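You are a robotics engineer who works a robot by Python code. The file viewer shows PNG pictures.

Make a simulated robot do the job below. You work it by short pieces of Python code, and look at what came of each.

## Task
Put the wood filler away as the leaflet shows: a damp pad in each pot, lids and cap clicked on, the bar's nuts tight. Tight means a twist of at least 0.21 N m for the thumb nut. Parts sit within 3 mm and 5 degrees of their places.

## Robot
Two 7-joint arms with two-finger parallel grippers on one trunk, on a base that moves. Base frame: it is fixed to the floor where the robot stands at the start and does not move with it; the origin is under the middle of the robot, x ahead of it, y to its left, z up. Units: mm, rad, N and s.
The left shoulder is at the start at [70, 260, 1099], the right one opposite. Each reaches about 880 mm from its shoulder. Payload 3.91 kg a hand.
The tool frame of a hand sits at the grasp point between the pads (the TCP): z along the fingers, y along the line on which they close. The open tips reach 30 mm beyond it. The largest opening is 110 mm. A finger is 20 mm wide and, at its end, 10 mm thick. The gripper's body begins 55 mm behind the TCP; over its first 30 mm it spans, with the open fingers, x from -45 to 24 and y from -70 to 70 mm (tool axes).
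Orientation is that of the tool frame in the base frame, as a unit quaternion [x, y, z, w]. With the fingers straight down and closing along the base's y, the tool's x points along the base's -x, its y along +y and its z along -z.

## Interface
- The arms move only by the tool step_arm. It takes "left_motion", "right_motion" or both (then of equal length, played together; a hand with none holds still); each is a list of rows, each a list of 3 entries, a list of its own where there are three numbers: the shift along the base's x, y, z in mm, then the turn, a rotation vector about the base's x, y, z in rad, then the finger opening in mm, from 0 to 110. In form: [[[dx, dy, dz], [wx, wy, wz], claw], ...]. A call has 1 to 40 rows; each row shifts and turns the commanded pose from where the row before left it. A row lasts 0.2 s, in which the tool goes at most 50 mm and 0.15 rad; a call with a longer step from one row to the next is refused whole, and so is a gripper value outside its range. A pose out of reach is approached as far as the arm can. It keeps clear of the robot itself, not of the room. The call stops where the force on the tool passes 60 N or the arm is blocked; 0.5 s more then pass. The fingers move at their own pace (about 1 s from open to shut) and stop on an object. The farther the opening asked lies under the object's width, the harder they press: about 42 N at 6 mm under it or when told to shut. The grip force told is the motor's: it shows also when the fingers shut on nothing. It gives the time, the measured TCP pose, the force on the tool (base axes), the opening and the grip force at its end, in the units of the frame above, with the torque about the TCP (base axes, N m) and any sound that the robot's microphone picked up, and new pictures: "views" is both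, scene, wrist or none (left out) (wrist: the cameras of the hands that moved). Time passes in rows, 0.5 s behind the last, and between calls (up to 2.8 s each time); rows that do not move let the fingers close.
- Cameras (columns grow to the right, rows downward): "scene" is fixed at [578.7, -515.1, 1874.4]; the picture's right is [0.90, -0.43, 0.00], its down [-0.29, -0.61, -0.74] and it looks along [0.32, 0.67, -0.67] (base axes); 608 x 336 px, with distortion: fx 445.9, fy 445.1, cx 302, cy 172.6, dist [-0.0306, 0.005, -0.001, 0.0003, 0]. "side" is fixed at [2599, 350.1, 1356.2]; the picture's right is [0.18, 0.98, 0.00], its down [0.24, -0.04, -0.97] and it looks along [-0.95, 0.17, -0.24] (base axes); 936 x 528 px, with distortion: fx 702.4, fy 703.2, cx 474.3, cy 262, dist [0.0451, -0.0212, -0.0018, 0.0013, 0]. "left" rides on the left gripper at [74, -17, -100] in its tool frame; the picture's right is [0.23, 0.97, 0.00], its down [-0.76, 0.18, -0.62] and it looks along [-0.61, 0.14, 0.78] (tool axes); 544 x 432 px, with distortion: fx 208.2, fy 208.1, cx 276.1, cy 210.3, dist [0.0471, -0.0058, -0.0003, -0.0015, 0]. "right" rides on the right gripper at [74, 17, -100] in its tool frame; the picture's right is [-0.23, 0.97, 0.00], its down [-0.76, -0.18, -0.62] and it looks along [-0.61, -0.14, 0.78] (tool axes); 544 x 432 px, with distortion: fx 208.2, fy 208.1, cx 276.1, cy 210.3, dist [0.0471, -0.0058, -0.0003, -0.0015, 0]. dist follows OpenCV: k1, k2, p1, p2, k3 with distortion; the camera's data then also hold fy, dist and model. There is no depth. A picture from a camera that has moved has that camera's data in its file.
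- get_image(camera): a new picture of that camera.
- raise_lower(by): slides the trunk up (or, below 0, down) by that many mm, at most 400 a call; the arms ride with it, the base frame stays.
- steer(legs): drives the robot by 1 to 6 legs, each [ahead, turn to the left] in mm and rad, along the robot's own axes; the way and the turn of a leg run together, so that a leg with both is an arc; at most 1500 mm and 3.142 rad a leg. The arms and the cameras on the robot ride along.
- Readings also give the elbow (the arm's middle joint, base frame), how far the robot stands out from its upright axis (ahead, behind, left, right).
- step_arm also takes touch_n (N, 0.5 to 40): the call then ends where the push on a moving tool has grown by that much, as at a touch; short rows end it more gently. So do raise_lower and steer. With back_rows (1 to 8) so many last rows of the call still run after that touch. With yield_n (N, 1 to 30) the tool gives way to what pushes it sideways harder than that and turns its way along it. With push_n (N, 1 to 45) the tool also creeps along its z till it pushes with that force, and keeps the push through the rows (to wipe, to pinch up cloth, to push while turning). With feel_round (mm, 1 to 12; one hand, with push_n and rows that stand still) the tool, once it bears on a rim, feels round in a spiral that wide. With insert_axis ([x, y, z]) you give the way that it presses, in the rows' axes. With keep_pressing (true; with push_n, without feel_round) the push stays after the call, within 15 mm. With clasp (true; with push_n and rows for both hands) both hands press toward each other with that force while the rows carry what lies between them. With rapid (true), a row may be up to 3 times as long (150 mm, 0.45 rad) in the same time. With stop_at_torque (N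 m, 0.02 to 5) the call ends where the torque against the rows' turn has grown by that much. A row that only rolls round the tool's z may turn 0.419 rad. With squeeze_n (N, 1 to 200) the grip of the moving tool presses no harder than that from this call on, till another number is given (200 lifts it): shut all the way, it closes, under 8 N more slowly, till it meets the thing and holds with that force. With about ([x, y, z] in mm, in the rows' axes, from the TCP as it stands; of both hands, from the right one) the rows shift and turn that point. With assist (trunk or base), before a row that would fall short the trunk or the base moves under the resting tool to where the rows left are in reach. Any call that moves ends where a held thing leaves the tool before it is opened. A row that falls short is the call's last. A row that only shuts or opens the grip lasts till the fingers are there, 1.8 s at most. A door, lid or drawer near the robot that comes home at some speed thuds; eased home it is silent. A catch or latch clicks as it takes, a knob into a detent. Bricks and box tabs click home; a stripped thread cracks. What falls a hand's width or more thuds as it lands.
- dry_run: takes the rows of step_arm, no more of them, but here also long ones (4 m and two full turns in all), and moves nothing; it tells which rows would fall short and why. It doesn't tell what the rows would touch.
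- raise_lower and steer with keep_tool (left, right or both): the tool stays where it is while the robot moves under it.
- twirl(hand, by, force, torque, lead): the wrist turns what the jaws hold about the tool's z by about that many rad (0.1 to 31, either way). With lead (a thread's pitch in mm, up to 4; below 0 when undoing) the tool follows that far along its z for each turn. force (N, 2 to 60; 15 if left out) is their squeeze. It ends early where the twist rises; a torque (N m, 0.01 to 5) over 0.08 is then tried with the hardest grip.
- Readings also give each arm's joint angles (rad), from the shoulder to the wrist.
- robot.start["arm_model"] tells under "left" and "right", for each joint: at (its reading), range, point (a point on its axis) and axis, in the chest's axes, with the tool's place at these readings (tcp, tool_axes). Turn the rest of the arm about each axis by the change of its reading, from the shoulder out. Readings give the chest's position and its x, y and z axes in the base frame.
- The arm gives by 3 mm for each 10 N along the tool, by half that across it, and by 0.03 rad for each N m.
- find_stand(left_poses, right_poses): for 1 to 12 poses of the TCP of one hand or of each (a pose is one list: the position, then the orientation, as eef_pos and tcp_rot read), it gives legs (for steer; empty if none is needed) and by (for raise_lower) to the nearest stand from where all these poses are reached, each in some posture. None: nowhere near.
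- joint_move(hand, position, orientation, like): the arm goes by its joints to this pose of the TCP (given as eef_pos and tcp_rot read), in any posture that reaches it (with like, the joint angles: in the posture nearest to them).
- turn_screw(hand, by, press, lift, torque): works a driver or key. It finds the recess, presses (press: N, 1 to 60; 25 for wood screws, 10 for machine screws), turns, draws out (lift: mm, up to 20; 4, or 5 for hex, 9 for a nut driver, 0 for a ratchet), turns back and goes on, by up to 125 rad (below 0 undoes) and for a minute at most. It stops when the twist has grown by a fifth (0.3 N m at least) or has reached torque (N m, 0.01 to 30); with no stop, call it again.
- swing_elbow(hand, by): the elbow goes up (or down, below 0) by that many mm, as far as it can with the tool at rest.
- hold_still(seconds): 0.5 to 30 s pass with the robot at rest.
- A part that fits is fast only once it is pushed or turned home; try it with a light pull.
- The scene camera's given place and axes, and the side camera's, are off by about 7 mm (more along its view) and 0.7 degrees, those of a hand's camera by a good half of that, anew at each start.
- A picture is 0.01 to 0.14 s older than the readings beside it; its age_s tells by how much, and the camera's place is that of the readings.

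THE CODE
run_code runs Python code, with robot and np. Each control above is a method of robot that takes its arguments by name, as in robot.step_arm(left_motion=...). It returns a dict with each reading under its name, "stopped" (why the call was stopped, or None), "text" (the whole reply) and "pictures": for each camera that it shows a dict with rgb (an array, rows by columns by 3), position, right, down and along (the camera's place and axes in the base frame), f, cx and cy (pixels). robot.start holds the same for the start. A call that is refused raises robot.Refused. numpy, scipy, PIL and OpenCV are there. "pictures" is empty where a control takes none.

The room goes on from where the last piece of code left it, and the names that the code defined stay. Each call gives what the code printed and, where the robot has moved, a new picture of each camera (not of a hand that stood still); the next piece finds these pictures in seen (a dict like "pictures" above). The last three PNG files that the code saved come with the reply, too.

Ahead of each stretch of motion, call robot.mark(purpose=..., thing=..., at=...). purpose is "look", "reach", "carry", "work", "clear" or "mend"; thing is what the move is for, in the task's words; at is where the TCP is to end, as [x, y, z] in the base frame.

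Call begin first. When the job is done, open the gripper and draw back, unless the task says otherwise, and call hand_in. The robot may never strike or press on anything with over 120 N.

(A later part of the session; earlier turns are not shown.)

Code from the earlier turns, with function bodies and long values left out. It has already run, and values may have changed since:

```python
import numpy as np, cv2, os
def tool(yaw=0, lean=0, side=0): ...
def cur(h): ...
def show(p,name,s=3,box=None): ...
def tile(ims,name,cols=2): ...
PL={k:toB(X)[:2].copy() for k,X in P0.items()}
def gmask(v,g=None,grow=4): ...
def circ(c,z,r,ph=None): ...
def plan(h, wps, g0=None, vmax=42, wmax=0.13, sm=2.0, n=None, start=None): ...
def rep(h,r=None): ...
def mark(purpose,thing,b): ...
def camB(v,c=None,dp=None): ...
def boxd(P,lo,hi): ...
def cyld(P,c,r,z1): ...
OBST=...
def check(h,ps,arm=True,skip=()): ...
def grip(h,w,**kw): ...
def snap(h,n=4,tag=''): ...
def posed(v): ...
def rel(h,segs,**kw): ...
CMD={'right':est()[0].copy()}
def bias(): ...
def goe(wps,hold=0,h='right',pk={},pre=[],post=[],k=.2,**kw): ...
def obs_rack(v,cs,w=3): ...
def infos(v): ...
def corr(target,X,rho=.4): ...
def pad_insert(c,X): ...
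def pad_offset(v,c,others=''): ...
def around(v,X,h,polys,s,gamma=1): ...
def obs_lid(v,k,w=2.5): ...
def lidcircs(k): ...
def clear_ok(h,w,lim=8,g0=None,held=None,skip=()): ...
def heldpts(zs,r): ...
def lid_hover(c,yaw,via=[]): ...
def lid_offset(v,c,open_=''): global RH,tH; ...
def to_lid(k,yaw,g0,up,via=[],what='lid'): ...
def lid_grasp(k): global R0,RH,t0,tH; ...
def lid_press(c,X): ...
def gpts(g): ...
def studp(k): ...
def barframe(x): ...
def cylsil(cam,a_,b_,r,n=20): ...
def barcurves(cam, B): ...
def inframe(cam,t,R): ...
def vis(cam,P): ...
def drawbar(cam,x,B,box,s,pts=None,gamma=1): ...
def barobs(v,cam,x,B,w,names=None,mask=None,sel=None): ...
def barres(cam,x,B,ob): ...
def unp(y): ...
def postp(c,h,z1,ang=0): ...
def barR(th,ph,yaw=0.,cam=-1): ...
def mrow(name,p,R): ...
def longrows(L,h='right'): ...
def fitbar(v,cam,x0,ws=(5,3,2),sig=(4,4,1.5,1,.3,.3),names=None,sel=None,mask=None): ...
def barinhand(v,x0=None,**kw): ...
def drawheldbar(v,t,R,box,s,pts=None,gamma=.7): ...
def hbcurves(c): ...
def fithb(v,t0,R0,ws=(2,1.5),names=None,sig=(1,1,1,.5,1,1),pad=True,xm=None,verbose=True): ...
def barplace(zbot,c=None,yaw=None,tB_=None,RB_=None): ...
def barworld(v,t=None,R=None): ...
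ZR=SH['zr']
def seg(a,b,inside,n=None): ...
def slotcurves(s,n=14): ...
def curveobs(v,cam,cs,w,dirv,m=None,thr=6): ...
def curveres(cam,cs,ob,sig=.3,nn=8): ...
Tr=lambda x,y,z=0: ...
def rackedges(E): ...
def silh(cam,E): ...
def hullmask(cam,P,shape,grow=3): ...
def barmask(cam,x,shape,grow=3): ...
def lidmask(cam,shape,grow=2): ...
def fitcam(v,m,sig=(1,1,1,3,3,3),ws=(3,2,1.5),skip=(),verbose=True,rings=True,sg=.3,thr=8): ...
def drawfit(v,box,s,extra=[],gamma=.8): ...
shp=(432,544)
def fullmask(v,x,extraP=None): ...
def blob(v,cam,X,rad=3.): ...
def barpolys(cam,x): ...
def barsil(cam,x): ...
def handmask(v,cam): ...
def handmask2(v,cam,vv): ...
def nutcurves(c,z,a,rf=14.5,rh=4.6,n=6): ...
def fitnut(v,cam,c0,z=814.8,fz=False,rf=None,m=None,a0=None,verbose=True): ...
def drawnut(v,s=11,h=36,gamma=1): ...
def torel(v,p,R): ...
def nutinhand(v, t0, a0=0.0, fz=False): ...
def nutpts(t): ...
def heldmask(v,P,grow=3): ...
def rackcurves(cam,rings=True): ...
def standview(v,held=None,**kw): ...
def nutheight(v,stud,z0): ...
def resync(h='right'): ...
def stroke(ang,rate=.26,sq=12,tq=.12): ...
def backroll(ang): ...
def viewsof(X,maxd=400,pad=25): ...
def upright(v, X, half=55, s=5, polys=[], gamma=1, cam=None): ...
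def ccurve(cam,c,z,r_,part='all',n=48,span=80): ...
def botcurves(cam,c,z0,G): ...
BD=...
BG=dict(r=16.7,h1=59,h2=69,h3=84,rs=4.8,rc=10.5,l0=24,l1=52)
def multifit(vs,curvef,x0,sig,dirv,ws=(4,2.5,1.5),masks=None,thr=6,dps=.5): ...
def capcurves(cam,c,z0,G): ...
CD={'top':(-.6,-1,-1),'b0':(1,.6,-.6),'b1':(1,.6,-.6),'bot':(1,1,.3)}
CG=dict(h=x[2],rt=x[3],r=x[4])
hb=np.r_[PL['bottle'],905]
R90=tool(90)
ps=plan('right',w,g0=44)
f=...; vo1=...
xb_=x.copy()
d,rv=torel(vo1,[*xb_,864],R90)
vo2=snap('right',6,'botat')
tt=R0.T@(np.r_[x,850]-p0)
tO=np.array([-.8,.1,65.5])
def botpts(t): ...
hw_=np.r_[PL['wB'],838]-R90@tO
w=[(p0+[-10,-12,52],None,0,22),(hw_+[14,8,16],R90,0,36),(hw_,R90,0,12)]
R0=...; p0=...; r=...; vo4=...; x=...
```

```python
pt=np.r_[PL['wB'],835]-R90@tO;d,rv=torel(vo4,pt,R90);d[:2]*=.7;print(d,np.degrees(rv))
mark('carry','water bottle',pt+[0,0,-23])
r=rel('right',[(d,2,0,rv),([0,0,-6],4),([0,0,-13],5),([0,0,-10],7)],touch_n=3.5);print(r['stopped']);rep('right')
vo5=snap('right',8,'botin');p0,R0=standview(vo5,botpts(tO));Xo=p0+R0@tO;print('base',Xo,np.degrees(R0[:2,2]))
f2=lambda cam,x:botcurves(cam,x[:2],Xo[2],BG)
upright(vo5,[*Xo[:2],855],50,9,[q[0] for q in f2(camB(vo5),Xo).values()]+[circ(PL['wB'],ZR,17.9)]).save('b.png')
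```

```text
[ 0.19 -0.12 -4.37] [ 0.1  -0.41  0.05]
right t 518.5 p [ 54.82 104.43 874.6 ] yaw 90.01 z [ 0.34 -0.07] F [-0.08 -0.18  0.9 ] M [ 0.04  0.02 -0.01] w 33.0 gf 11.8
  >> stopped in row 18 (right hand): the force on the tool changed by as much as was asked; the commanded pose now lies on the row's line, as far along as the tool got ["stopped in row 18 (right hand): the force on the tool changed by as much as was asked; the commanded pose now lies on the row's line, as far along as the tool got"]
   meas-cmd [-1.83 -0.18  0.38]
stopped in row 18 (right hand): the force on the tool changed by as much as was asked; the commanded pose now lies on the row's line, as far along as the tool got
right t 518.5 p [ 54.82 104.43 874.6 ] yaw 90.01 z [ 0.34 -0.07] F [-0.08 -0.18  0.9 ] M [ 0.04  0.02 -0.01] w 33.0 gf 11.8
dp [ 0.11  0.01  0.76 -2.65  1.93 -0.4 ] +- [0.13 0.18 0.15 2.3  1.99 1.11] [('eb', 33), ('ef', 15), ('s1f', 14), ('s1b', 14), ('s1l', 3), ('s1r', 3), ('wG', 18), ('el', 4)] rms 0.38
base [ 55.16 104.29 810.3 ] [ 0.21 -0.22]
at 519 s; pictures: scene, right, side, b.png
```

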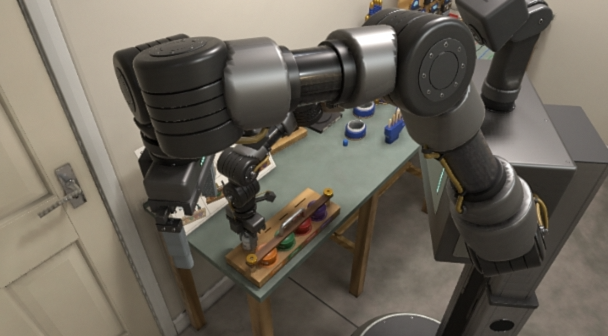

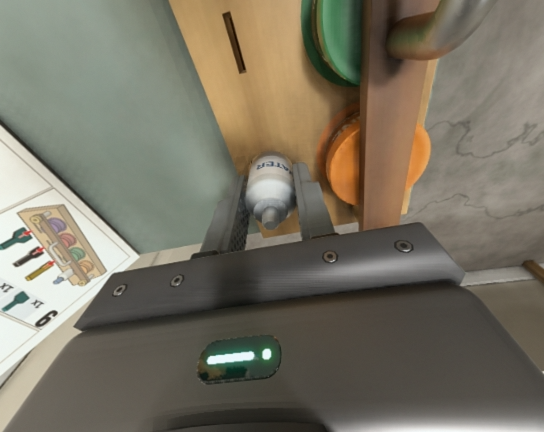

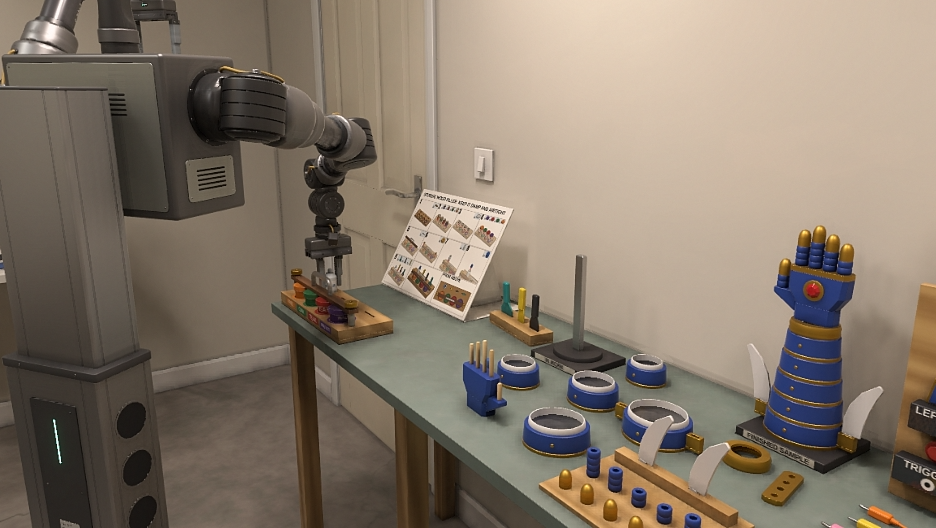

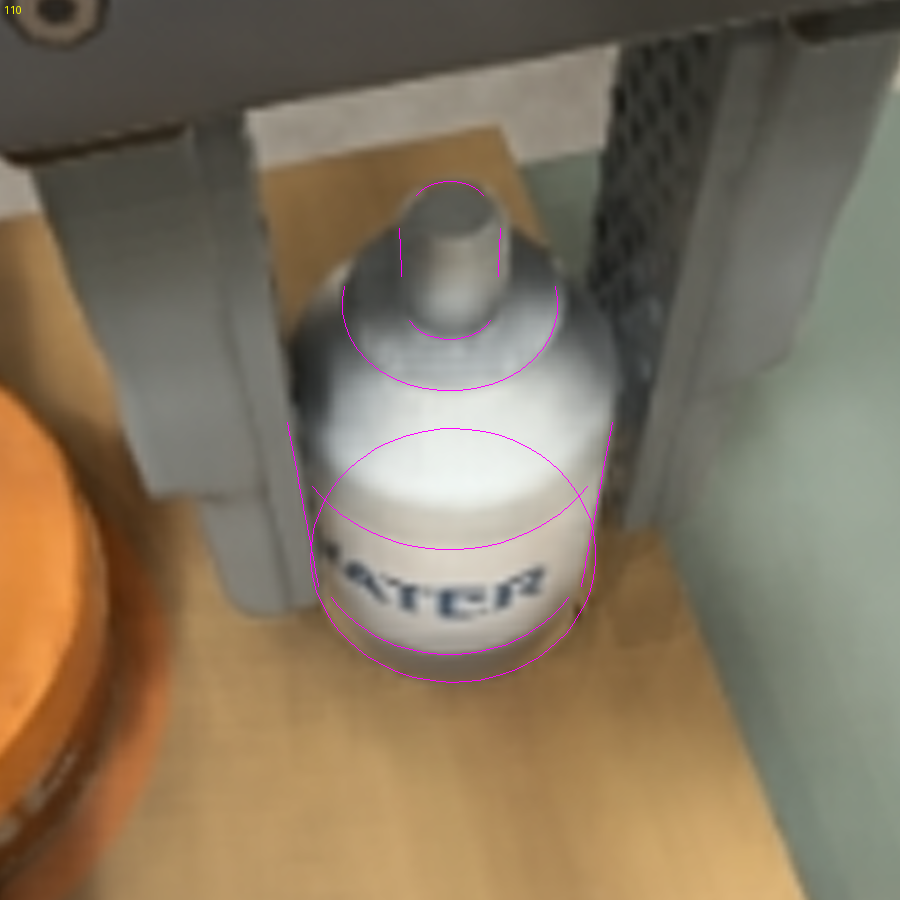

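```python
mark('clear','water bottle',cur('right')[0]);r=grip('right',44);rep('right')
vo6=snap('right',8,'botfree');p0,R0=standview(vo6,botpts(tO))
f2=lambda cam,x:botcurves(cam,x[:2],809.9,BG)
xo6,cs_,obs=multifit([vo6],f2,PL['wB'],[3,3],BD,dps=.01,ws=(2,1.5),masks=[gmask(vo6,grow=0)])
upright(vo6,[*xo6,855],50,9,[q[0] for q in f2(camB(vo6),xo6).values()]+[circ(PL['wB'],ZR,17.9)]).save('c.png')
OBST['bottle']=lambda P:np.minimum(cyld(P,PL['wB'],17.2,876),cyld(P,PL['wB'],10.5,896))
hc=np.r_[PL['cap'],868];p0=cur('right')[0]
w=[(p0+[0,0,62],None,44,22),([420,165,935],R90,40),(hc+[-12,-3,22],R90,34),(hc,R90,34,16)]
ps=plan('right',w,g0=44);print(len(ps));check('right',ps[3:],skip=('table',))
if clear_ok('right',w,lim=3,g0=44,skip=('table',)):
    mark('reach','blue cap',hc);r=goe(w,hold=1);print(r['stopped']);rep('right');print(r['right_joint angles'])
    vc1=snap('right',6,'caphover');show(vc1,'a.png',2)
    fc=lambda cam,x:capcurves(cam,x[:2],799.8,CG)
    xc,cs_,obs=multifit([vc1],fc,PL['cap'],[3,3],CD,dps=.01);print(posed(vc1)[0],[(o[0],len(o[1])) for o in obs[0]])
    upright(vc1,[*xc,811],22,16,[q[0] for q in fc(cs_[0],xc).values()]).save('b.png')
```

```text
right t 519.1 p [ 57.02 105.2  874.8 ] yaw 90.01 z [ 0.34 -0.07] F [ 0.52  0.43 -0.5 ] M [ 0.01 -0.01  0.  ] w 44.1 gf 0.0
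   meas-cmd [0.38 0.59 0.58]
right t 519.1 p [ 57.02 105.2  874.8 ] yaw 90.01 z [ 0.34 -0.07] F [ 0.52  0.43 -0.5 ] M [ 0.01 -0.01  0.  ] w 44.1 gf 0.0
dp [-0.3   0.09  0.51 -2.45  2.26 -1.1 ] +- [0.13 0.18 0.15 2.36 1.95 1.13] [('eb', 32), ('ef', 13), ('s1f', 14), ('s1b', 14), ('s1l', 3), ('s1r', 3), ('wG', 18), ('el', 8)] rms 0.39
[ 55.29 104.75] +- [0.06 0.06] rms 1.19
22
{'rings': (27, 'hand', 18), 'bottle': (11, 'hand', 1), 'studs': (52, 'hand', 0), 'pots': (27, 'hand', 0), 'bar': (28, 'hand', 0), 'nutL': (44, 'hand', 0), 'rack': (55, 'hand', 0)} ikerr 0.0 q [ 1.31  1.46 -2.01  1.7  -0.88 -0.11  0.81]
elbow [ 776.42   67.64 1286.05] j5 [ 656.78  200.84 1135.1 ] j6 [ 650.99  194.63 1058.  ] reach 492.0855096825967
clear {'rings': (27, 21), 'bottle': (6, 2), 'pots': (5, 0), 'bar': (19, 0), 'nutL': (40, 0), 'rack': (13, 0)}
right t 524.0 p [649.76 195.41 867.5 ] yaw 90.01 z [0.02 0.11] F [0.09 0.94 0.4 ] M [-0.02  0.01 -0.01] w 34.1 gf 0.1
   meas-cmd [-1.55  0.9  -0.01]
None
right t 524.0 p [649.76 195.41 867.5 ] yaw 90.01 z [0.02 0.11] F [0.09 0.94 0.4 ] M [-0.02  0.01 -0.01] w 34.1 gf 0.1
[1.304, 1.456, -2.005, 1.698, -0.876, -0.113, 0.815]
[650.58 195.12] +- [0.13 0.08] rms 1.1
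[649.33 195.25 868.48] [('top', 16), ('b0', 10), ('b1', 10), ('bot', 24)]
at 524 s; pictures: scene, right, side, c.png, a.png, b.png
```

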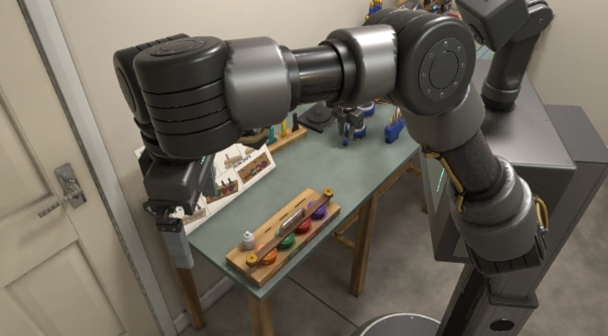

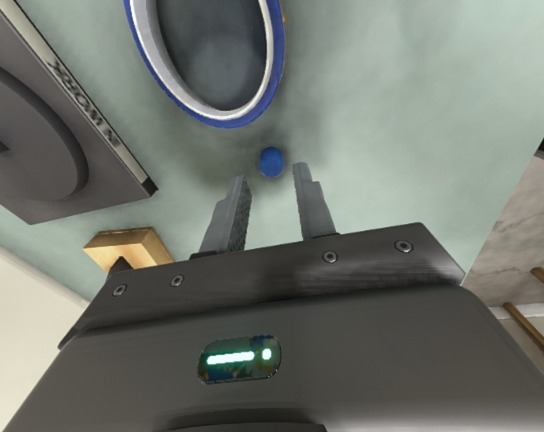

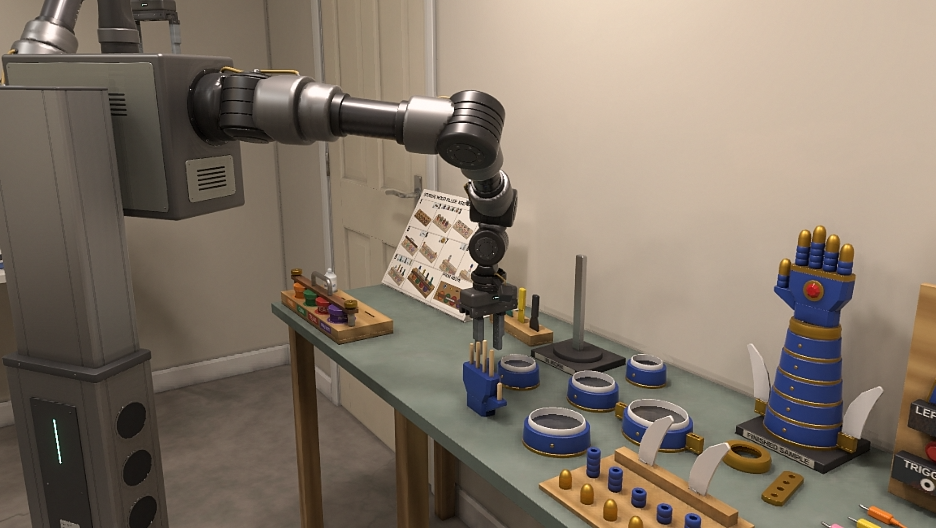

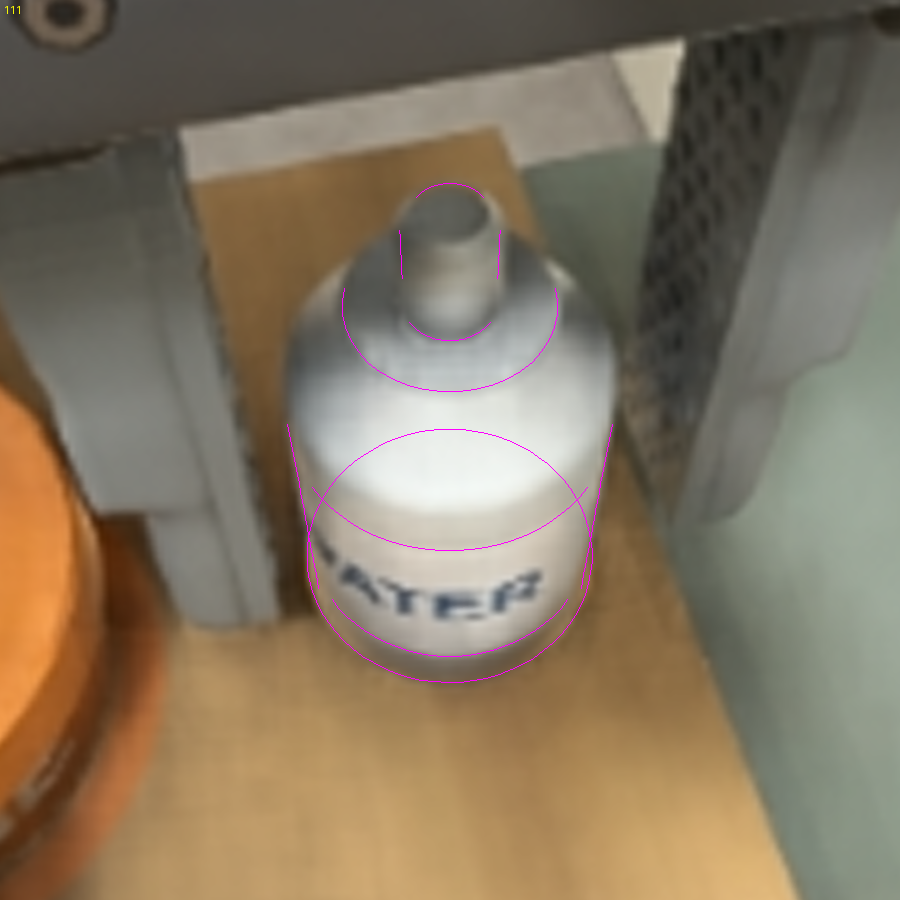

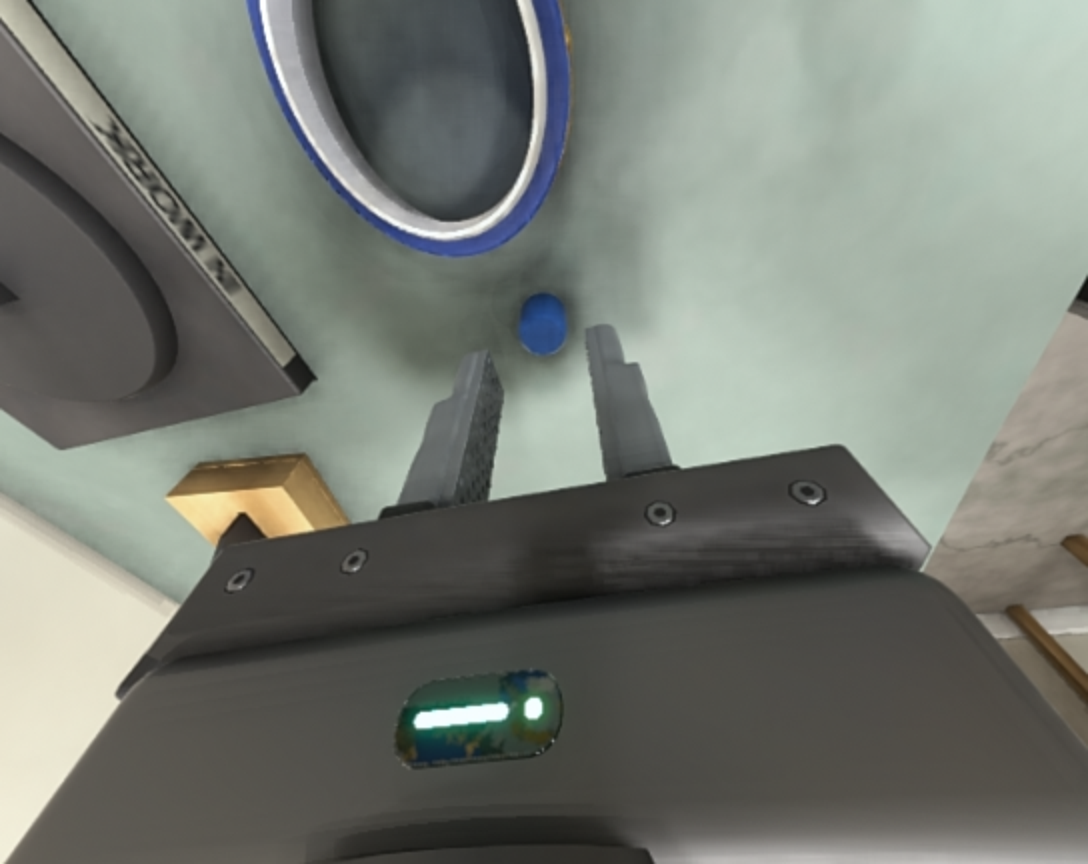

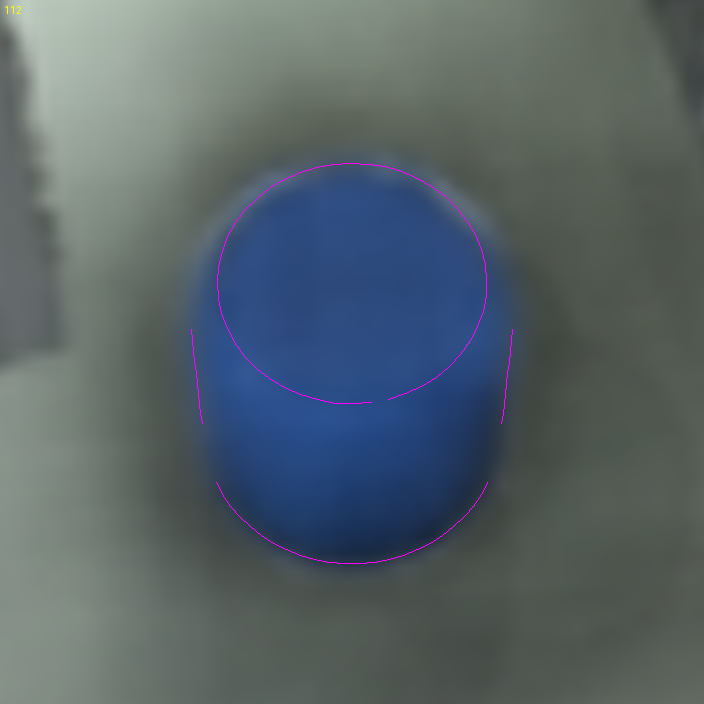

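```python
def capsil(cam,c,z0):
    c=np.array(c,float);cs={}
    for i,q in enumerate(cylsil(cam,np.r_[c,z0+2],np.r_[c,z0+CG['h']-3],CG['r'],10)): cs['b%d'%i]=q
    cs['bot']=ccurve(cam,c,z0,CG['r'],'near',span=65)
    cs['far']=ccurve(cam,c,z0+CG['h'],CG['rt'],'far',span=25)
    return cs
BL=(1,.7,-1.7)
d,rv=torel(vc1,[*xc,833.3],R90);d[:2]=corr(xc,posed(vc1)[0],rho=.6);print(d)
mark('reach','blue cap',[*xc,833.3])
r=rel('right',[(d*[1,1,.6],3,32,rv),(d*[0,0,.4],3,30)]);print(r['stopped']);rep('right')
vc2=snap('right',8,'capat');fs=lambda cam,x:capsil(cam,x[:2],799.8)
x,cs_,obs=multifit([vc1],fs,xc,[3,3],BL,dps=.01,ws=(2,1.5))
x,cs_,obs=multifit([vc2],fs,xc,[3,3],BL,dps=.01,ws=(3,1.5),masks=[gmask(vc2,grow=0)]);p0,R0=posed(vc2);tt=R0.T@(np.r_[x,799.8]-p0);print('cap bottom in tool',tt)
im1=upright(vc2,[*x,811],22,16,[q[0] for q in fs(cs_[0],x).values()],gamma=.7)
if abs(tt[0])<2.5 and abs(tt[1])<2:
    r=grip('right',0,squeeze_n=35);rep('right')
    vc3=snap('right',8,'capgrip');x,cs_,obs=multifit([vc3],fs,x,[3,3],BL,dps=.01,ws=(2.5,1.5),masks=[gmask(vc3,grow=0)]);p0,R0=posed(vc3)
    tC=R0.T@(np.r_[x,799.8]-p0);print('cap bottom in tool',tC,[(o[0],len(o[1])) for o in obs[0]])
    tile([im1,upright(vc3,[*x,811],22,16,[q[0] for q in fs(cs_[0],x).values()],gamma=.7)],'b.png',2)
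```

```text
[  0.73   0.16 -35.18]
right t 525.6 p [652.41 195.22 833.6 ] yaw 90.01 z [0. 0.] F [-0.13  0.93 -0.3 ] M [ 0.02 -0.01 -0.02] w 30.7 gf 0.0
   meas-cmd [0.37 0.55 1.27]
None
right t 525.6 p [652.41 195.22 833.6 ] yaw 90.01 z [0. 0.] F [-0.13  0.93 -0.3 ] M [ 0.02 -0.01 -0.02] w 30.7 gf 0.0
[650.55 195.02] +- [0.09 0.07] rms 0.44
[652.13 193.83] +- [0.09 0.06] rms 0.48
cap bottom in tool [-0.48  1.17 34.17]
right t 526.5 p [652.37 195.13 833.4 ] yaw 90.01 z [-0.02 -0.11] F [0.22 0.01 0.  ] M [-0.03  0.   -0.03] w 18.9 gf 32.3
   meas-cmd [0.33 0.46 1.07]
right t 526.5 p [652.37 195.13 833.4 ] yaw 90.01 z [-0.02 -0.11] F [0.22 0.01 0.  ] M [-0.03  0.   -0.03] w 18.9 gf 32.3
[652.03 194.39] +- [0.09 0.11] rms 0.54
cap bottom in tool [-0.57  0.49 33.96] [('b0', 3), ('bot', 18), ('far', 24)]
at 527 s; pictures: scene, right, side, b.png
```

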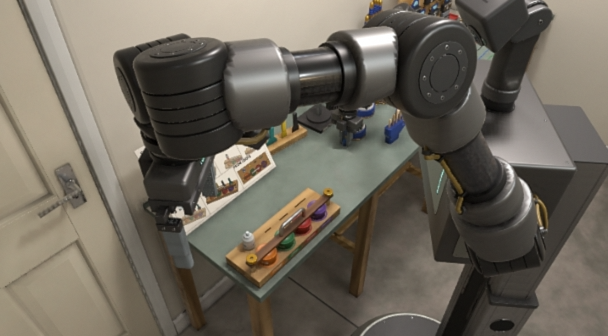

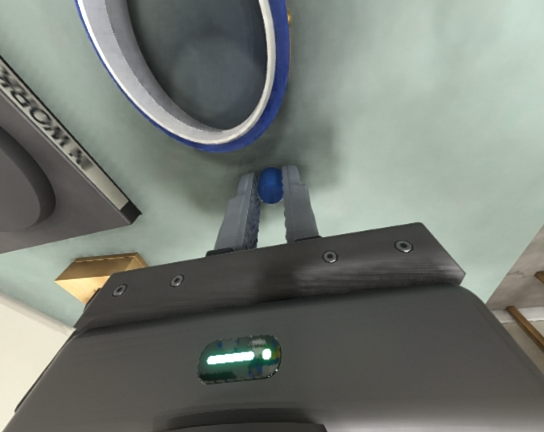

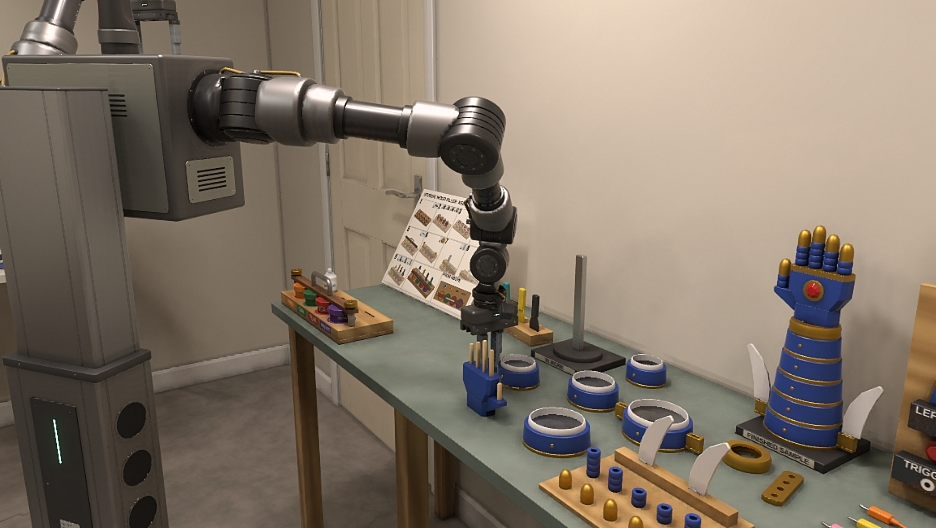

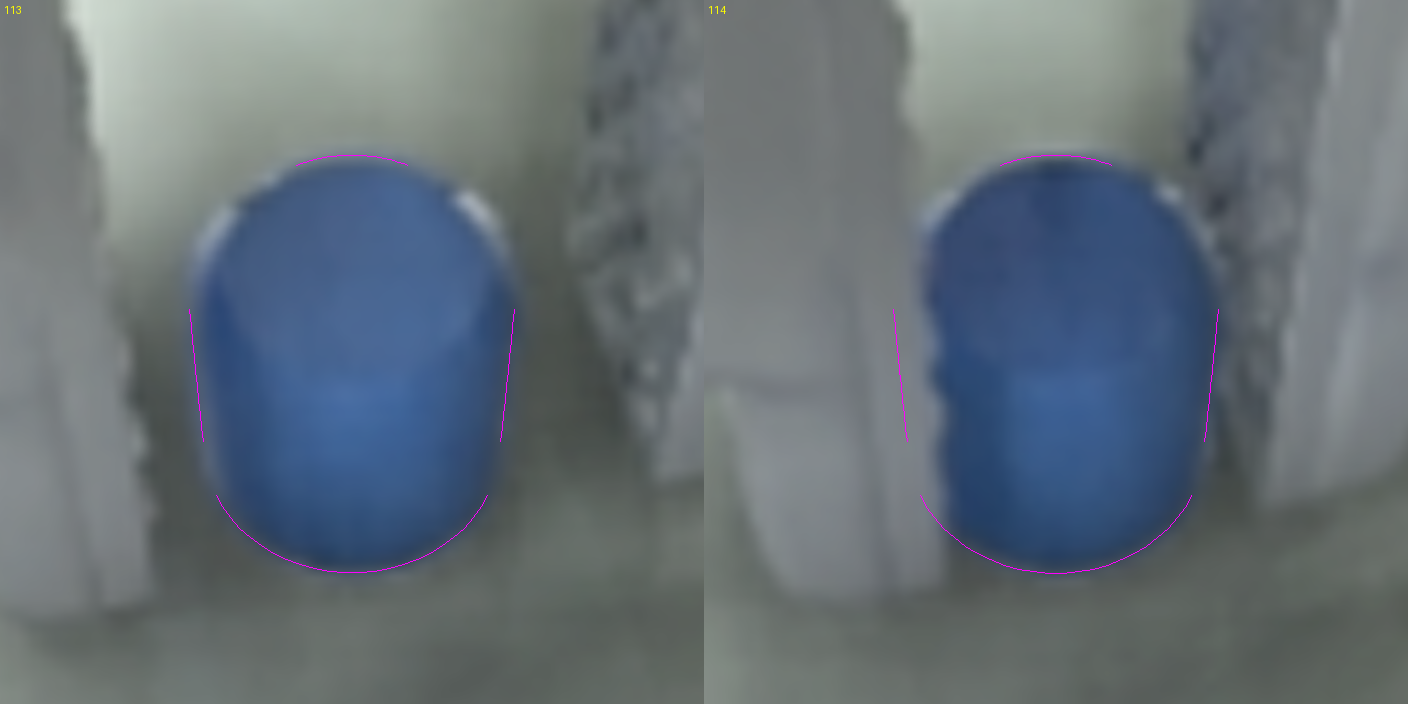

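```python
tC=np.array([-.55,.25,34.])
def cappts(t): return np.vstack([circ(t[:2],t[2]-z,r_,np.arange(16)*np.pi/8) for z,r_ in((0,9.8),(18.5,9.8),(21,8))])
sp=xo6.copy();hc=np.r_[sp,900.5]-R90@tC;p0=cur('right')[0];print(hc)
w=[(p0+[-12,-2,45],None,0,22),([380,155,945],R90,0),(hc+[16,3,14],R90,0),(hc,R90,0,10)]
if clear_ok('right',w,lim=4,held=cappts(tC),skip=('table',)):
    mark('carry','blue cap',hc);r=goe(w,hold=2);print(r['stopped']);rep('right');print(r['right_joint angles'])
    vc4=snap('right',8,'capbottle');show(vc4,'a.png',2)
    vc4['xm']=hullmask(camB(vc4),np.vstack([circ(sp,z,17) for z in(832,872)]),shp,1)
    p0,R0=standview(vc4,cappts(tC));Xc=p0+R0@tC;print('cap bottom',Xc,'spigot',sp,np.degrees(R0[:2,2]));del vc4['xm']
    fs2=lambda cam,x:capsil(cam,x[:2],Xc[2])
    x,cs_,obs=multifit([vc4],fs2,Xc[:2],[3,3],BL,dps=.01,ws=(2,1.5),masks=[gmask(vc4,grow=0)])
    xs_,cs_,obs=multifit([vc4],lambda cam,x:{k:c for k,c in botcurves(cam,x[:2],809.9,BG).items() if k in('b0','b1','col','lab0','lab1')},sp,[3,3],BD,dps=.01,ws=(2,1.5),masks=[gmask(vc4,grow=0)|heldmask(vc4,cappts(tC),1)])
    upright(vc4,[*sp,885],42,10,[q[0] for q in f2(cs_[0],sp).values()]+[q[0] for q in fs2(cs_[0],Xc).values()]).save('b.png')
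```

```text
[ 55.84 105.   934.5 ]
clear {'rings': (26, 0), 'bottle': (4, 21)}
right t 531.2 p [ 57.24 107.18 934.6 ] yaw 90.13 z [-0.09  0.14] F [1.37 0.37 0.5 ] M [-0.01 -0.01  0.02] w 18.9 gf 32.0
   meas-cmd [1.01 2.38 0.97]
None
right t 531.2 p [ 57.24 107.18 934.6 ] yaw 90.13 z [-0.09  0.14] F [1.37 0.37 0.5 ] M [-0.01 -0.01  0.02] w 18.9 gf 32.0
[1.511, 0.031, -1.95, 1.157, -1.196, 0.091, 1.761]
dp [-0.28 -0.85  0.2  -1.22  2.62  1.54] +- [0.29 0.35 0.22 2.86 2.6  1.15] [('eb', 41), ('ef', 20), ('s1f', 14), ('s1b', 14), ('s1l', 3), ('s1r', 3), ('wB', 11), ('wG', 21), ('el', 7)] rms 0.54
cap bottom [ 56.36 106.71 900.98] spigot [ 55.29 104.75] [-0.22  0.13]
[ 56.44 106.35] +- [0.11 0.12] rms 0.85
[ 55.14 104.65] +- [0.1  0.09] rms 0.72
at 531 s; pictures: scene, right, side, a.png, b.png
```

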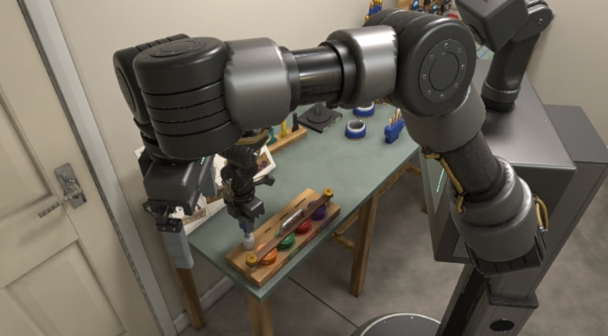

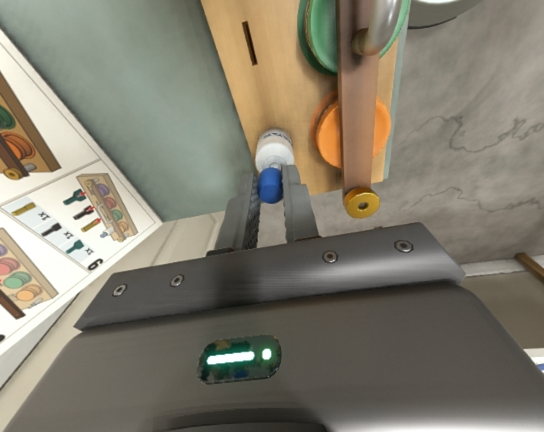

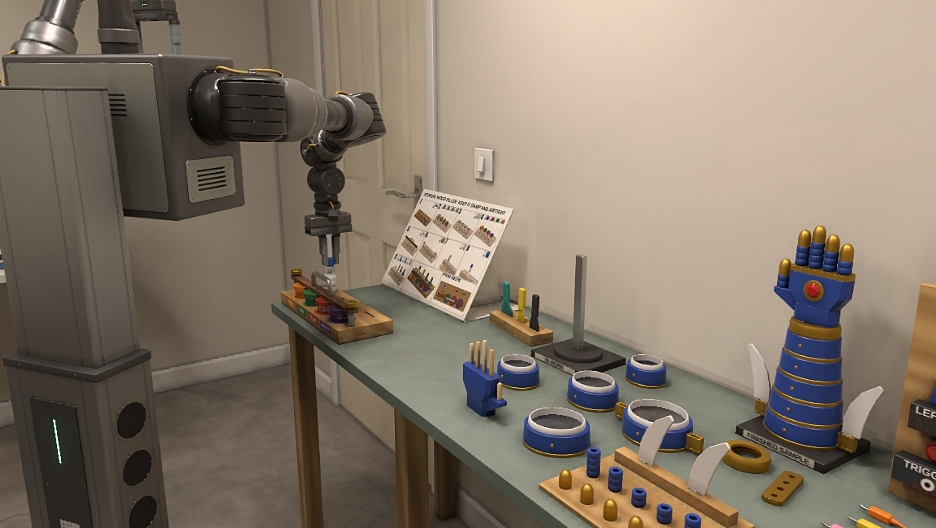

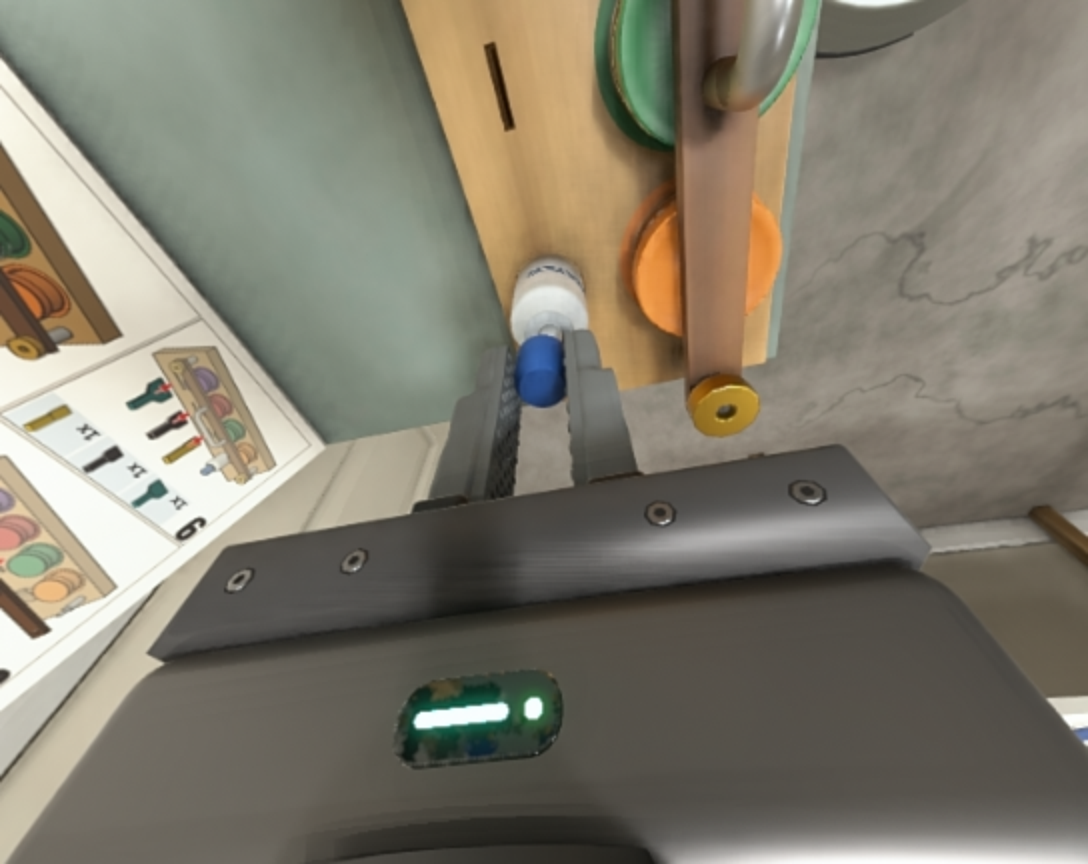

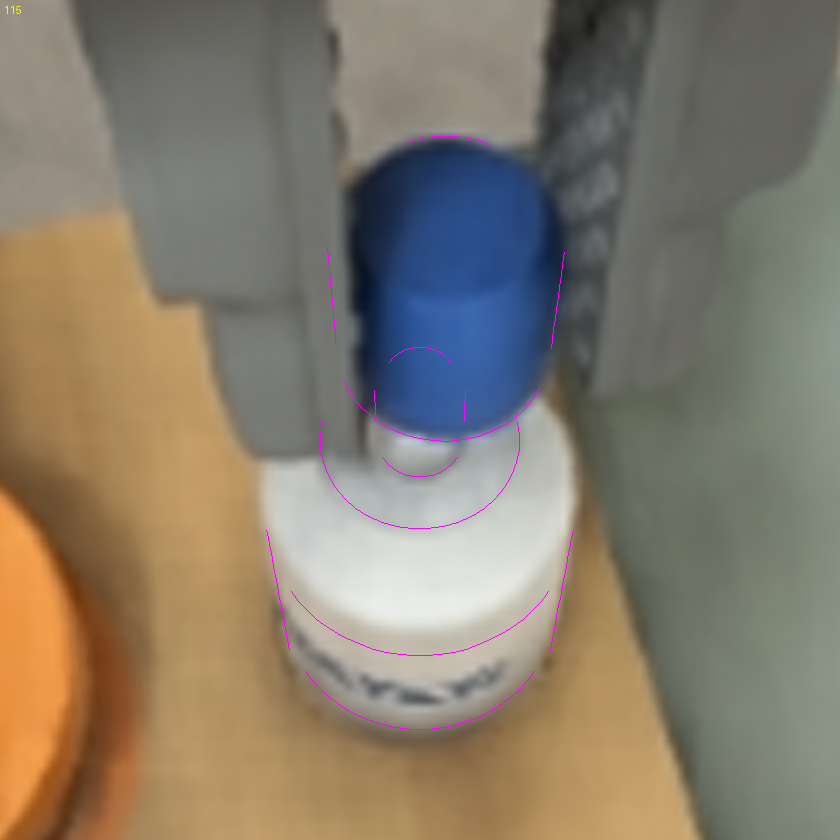

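```python
sp=(xo6+xs_)/2;tC=np.array([-.52,.4,34.]);p0,R0=posed(vc4)
pt=np.r_[sp,897]-R90@tC;d,rv=torel(vc4,pt,R90);print(d,CMD['right'],bias());d[:2]=corr(pt[:2],p0,rho=.55);print(d,np.degrees(rv))
mark('carry','blue cap',pt)
r=rel('right',[(d,3,0,rv*.7)]);rep('right')
def capcheck(tag):
    v=snap('right',8,tag);v['xm']=hullmask(camB(v),np.vstack([circ(sp,z,17) for z in(832,872)]),shp,1)
    p0,R0=standview(v,cappts(tC),verbose=False);Xc=p0+R0@tC;print('cap bottom',Xc.round(2),'spigot',sp.round(2),np.degrees(R0[:2,2]).round(2));del v['xm']
    fs2=lambda cam,x:capsil(cam,x[:2],Xc[2])
    x,cs_,obs=multifit([v],fs2,Xc[:2],[3,3],BL,dps=.01,ws=(2,1.5),masks=[gmask(v,grow=0)])
    xs_,cs_,obs=multifit([v],lambda cam,x:{k:c for k,c in botcurves(cam,x[:2],809.9,BG).items() if k in('b0','b1','col','lab0','lab1')},sp,[3,3],BD,dps=.01,ws=(2,1.5),masks=[gmask(v,grow=0)|heldmask(v,cappts(tC),1)])
    upright(v,[*sp,880],42,10,[q[0] for q in f2(cs_[0],sp).values()]+[q[0] for q in fs2(cs_[0],Xc).values()]).save('b.png');return v,Xc
vc5,Xc=capcheck('cap2')
```

```text
[-1.31 -1.79 -3.97] [ 56.23 104.8  933.63] [-0.58  0.37  0.88]
[-0.68 -1.02 -3.97] [-0.13 -0.22 -0.16]
right t 532.2 p [ 55.21 104.59 931.3 ] yaw 90.13 z [-0.09  0.14] F [-0.15  0.4  -0.6 ] M [0.02 0.   0.  ] w 18.9 gf 31.8
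   meas-cmd [-0.34  0.8   1.64]
right t 532.2 p [ 55.21 104.59 931.3 ] yaw 90.13 z [-0.09  0.14] F [-0.15  0.4  -0.6 ] M [0.02 0.   0.  ] w 18.9 gf 31.8
cap bottom [ 54.27 104.45 897.36] spigot [ 55.21 104.7 ] [-0.11  0.16]
[ 54.27 104.25] +- [0.11 0.12] rms 0.82
[ 54.93 104.74] +- [0.13 0.09] rms 0.87
at 532 s; pictures: scene, right, side, b.png
```

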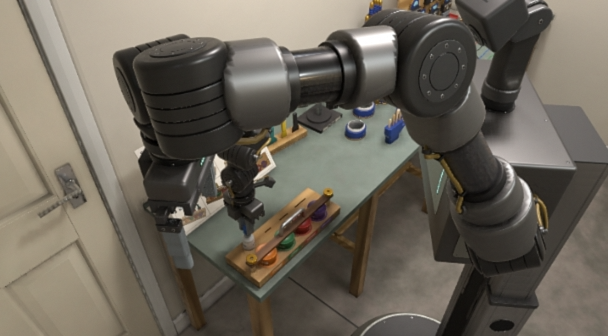

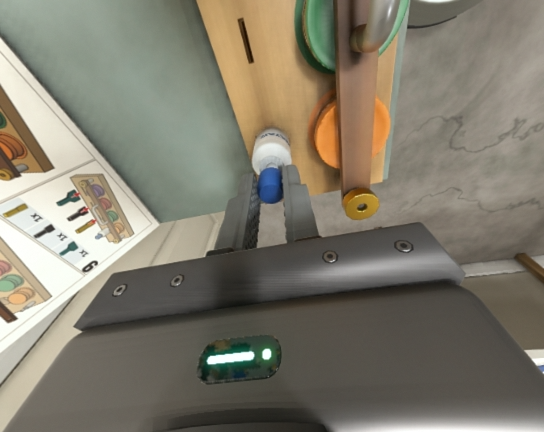

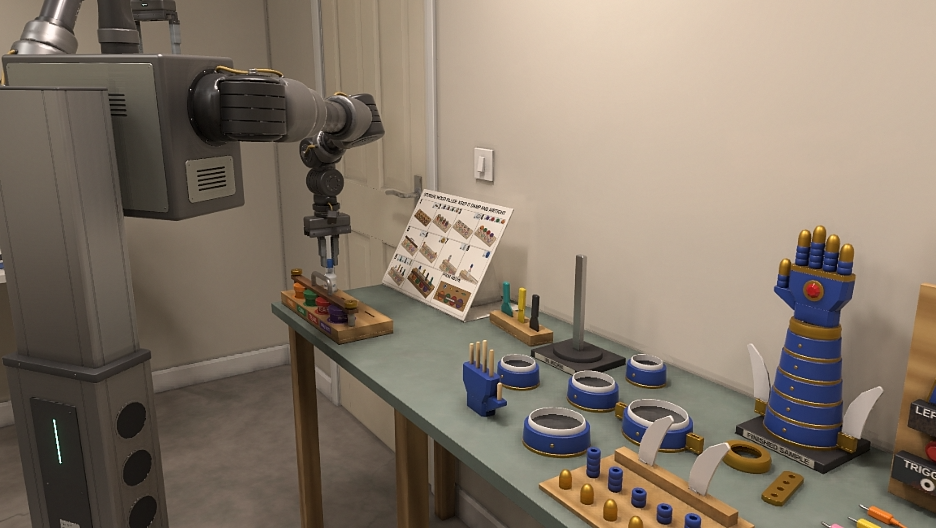

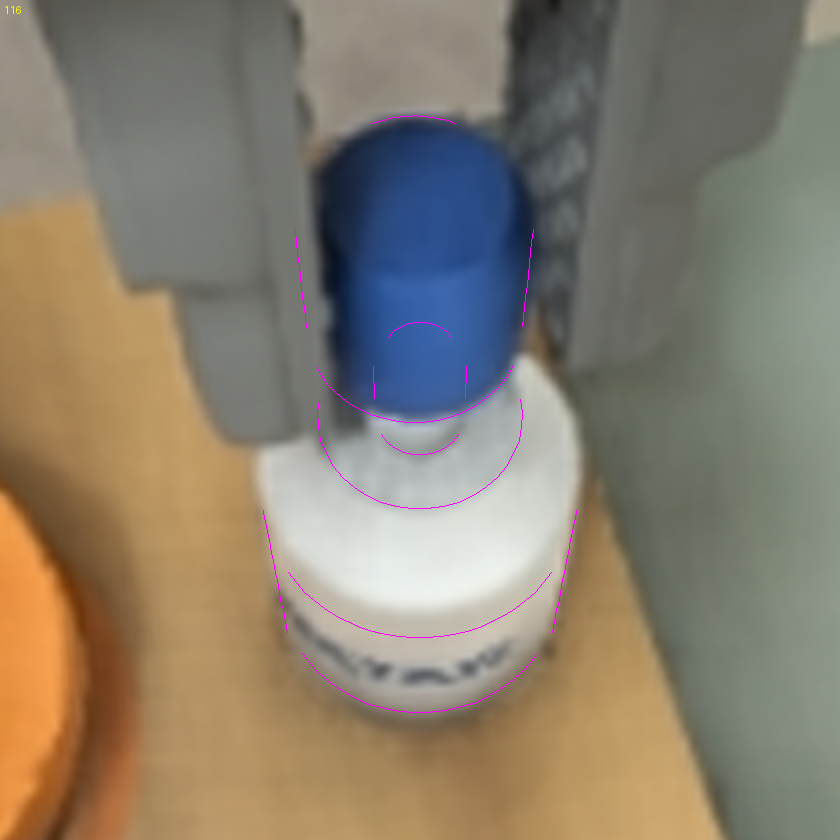

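```python
mark('carry','blue cap',np.r_[sp,881]-R90@tC)
r=rel('right',[([.75,.35,-1],1),([0,0,-17],14)],touch_n=4);print(r['stopped']);rep('right');print(r['text'][r['text'].find('chest axes'):])
vc6,Xc=capcheck('cap3')
```

```text
right t 535.5 p [ 55.76 104.34 917.  ] yaw 90.13 z [-0.09  0.14] F [ 0.69 -0.42  0.8 ] M [-0.   -0.03 -0.03] w 18.9 gf 31.7
  >> stopped in row 14 (right hand): the force on the tool changed by as much as was asked; the commanded pose now lies on the row's line, as far along as the tool got ["stopped in row 14 (right hand): the force on the tool changed by as much as was asked; the commanded pose now lies on the row's line, as far along as the tool got"]
   meas-cmd [-0.54  0.21  0.89]
stopped in row 14 (right hand): the force on the tool changed by as much as was asked; the commanded pose now lies on the row's line, as far along as the tool got
right t 535.5 p [ 55.76 104.34 917.  ] yaw 90.13 z [-0.09  0.14] F [ 0.69 -0.42  0.8 ] M [-0.   -0.03 -0.03] w 18.9 gf 31.7
chest axes: [[-0.8556, 0.5176, -0.0002], [-0.5176, -0.8556, -0.0001], [-0.0002, 0.0001, 1.0]]
stopped in row 14 (right hand): the force on the tool changed by as much as was asked; the commanded pose now lies on the row's line, as far along as the tool got
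cap bottom [ 55.06 104.01 883.41] spigot [ 55.21 104.7 ] [-0.16  0.04]
[ 54.99 103.83] +- [0.09 0.11] rms 0.53
[ 54.98 104.7 ] +- [0.08 0.08] rms 0.84
at 535 s; pictures: scene, right, side, b.png
```

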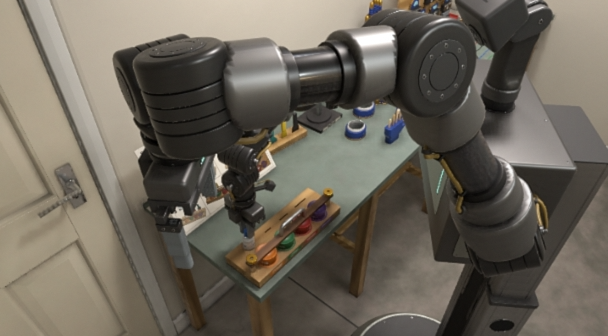

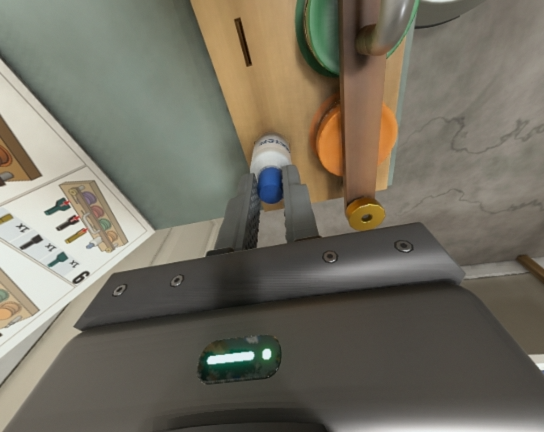

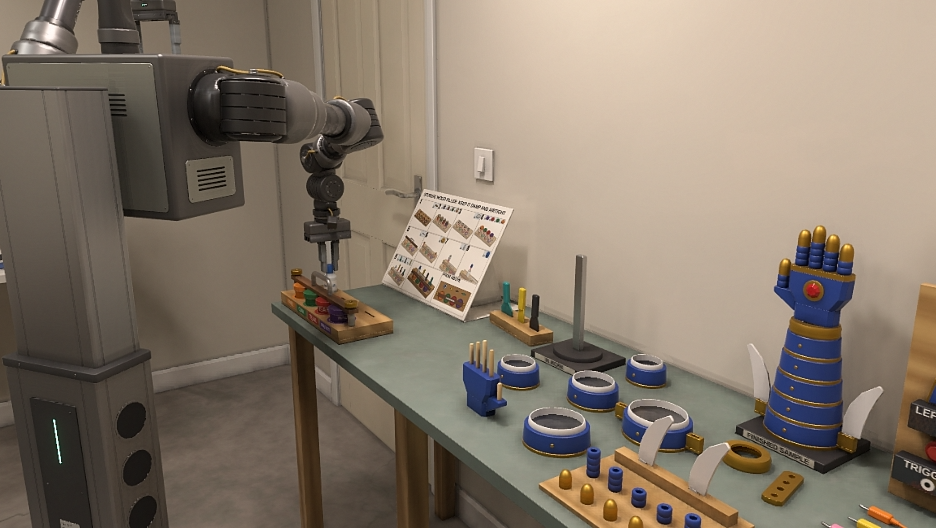

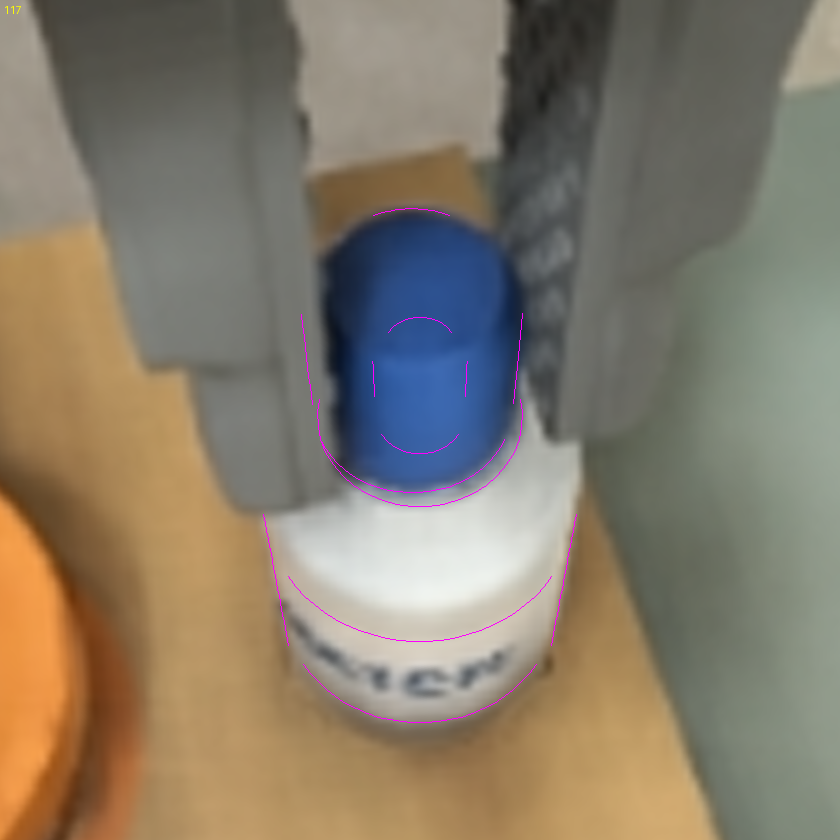

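```python
mark('work','blue cap',np.r_[sp,881]-R90@tC)
r=rel('right',[([0,.6,-1],1),([0,0,-11],10)],touch_n=22);print(r['stopped']);rep('right');print(r['text'][r['text'].find('chest axes'):]);print([k for k in r if 'hear' in k or 'sound' in k])
vc7,Xc=capcheck('cap4')
```

```text
right t 538.3 p [ 55.01 105.11 916.7 ] yaw 90.01 z [-0.11  0.02] F [ 0.13 -0.93  2.2 ] M [-0.03 -0.07  0.  ] w 18.9 gf 31.8
  >> stopped in row 11 (right hand): the force on the tool changed by as much as was asked; the commanded pose now lies on the row's line, as far along as the tool got ['heard: snap', "stopped in row 11 (right hand): the force on the tool changed by as much as was asked; the commanded pose now lies on the row's line, as far along as the tool got"]
   meas-cmd [-1.29  0.38  0.85]
stopped in row 11 (right hand): the force on the tool changed by as much as was asked; the commanded pose now lies on the row's line, as far along as the tool got
right t 538.3 p [ 55.01 105.11 916.7 ] yaw 90.01 z [-0.11  0.02] F [ 0.13 -0.93  2.2 ] M [-0.03 -0.07  0.  ] w 18.9 gf 31.8
chest axes: [[-0.8557, 0.5175, -0.0002], [-0.5175, -0.8557, -0.0002], [-0.0003, 0.0, 1.0]]
heard: snap
stopped in row 11 (right hand): the force on the tool changed by as much as was asked; the commanded pose now lies on the row's line, as far along as the tool got
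['heard']
cap bottom [ 54.37 104.99 882.2 ] spigot [ 55.21 104.7 ] [-0.02 -0.25]
[ 54.22 104.76] +- [0.09 0.12] rms 0.59
[ 53.97 105.21] +- [0.08 0.08] rms 0.81
at 538 s; pictures: scene, side, b.png
```

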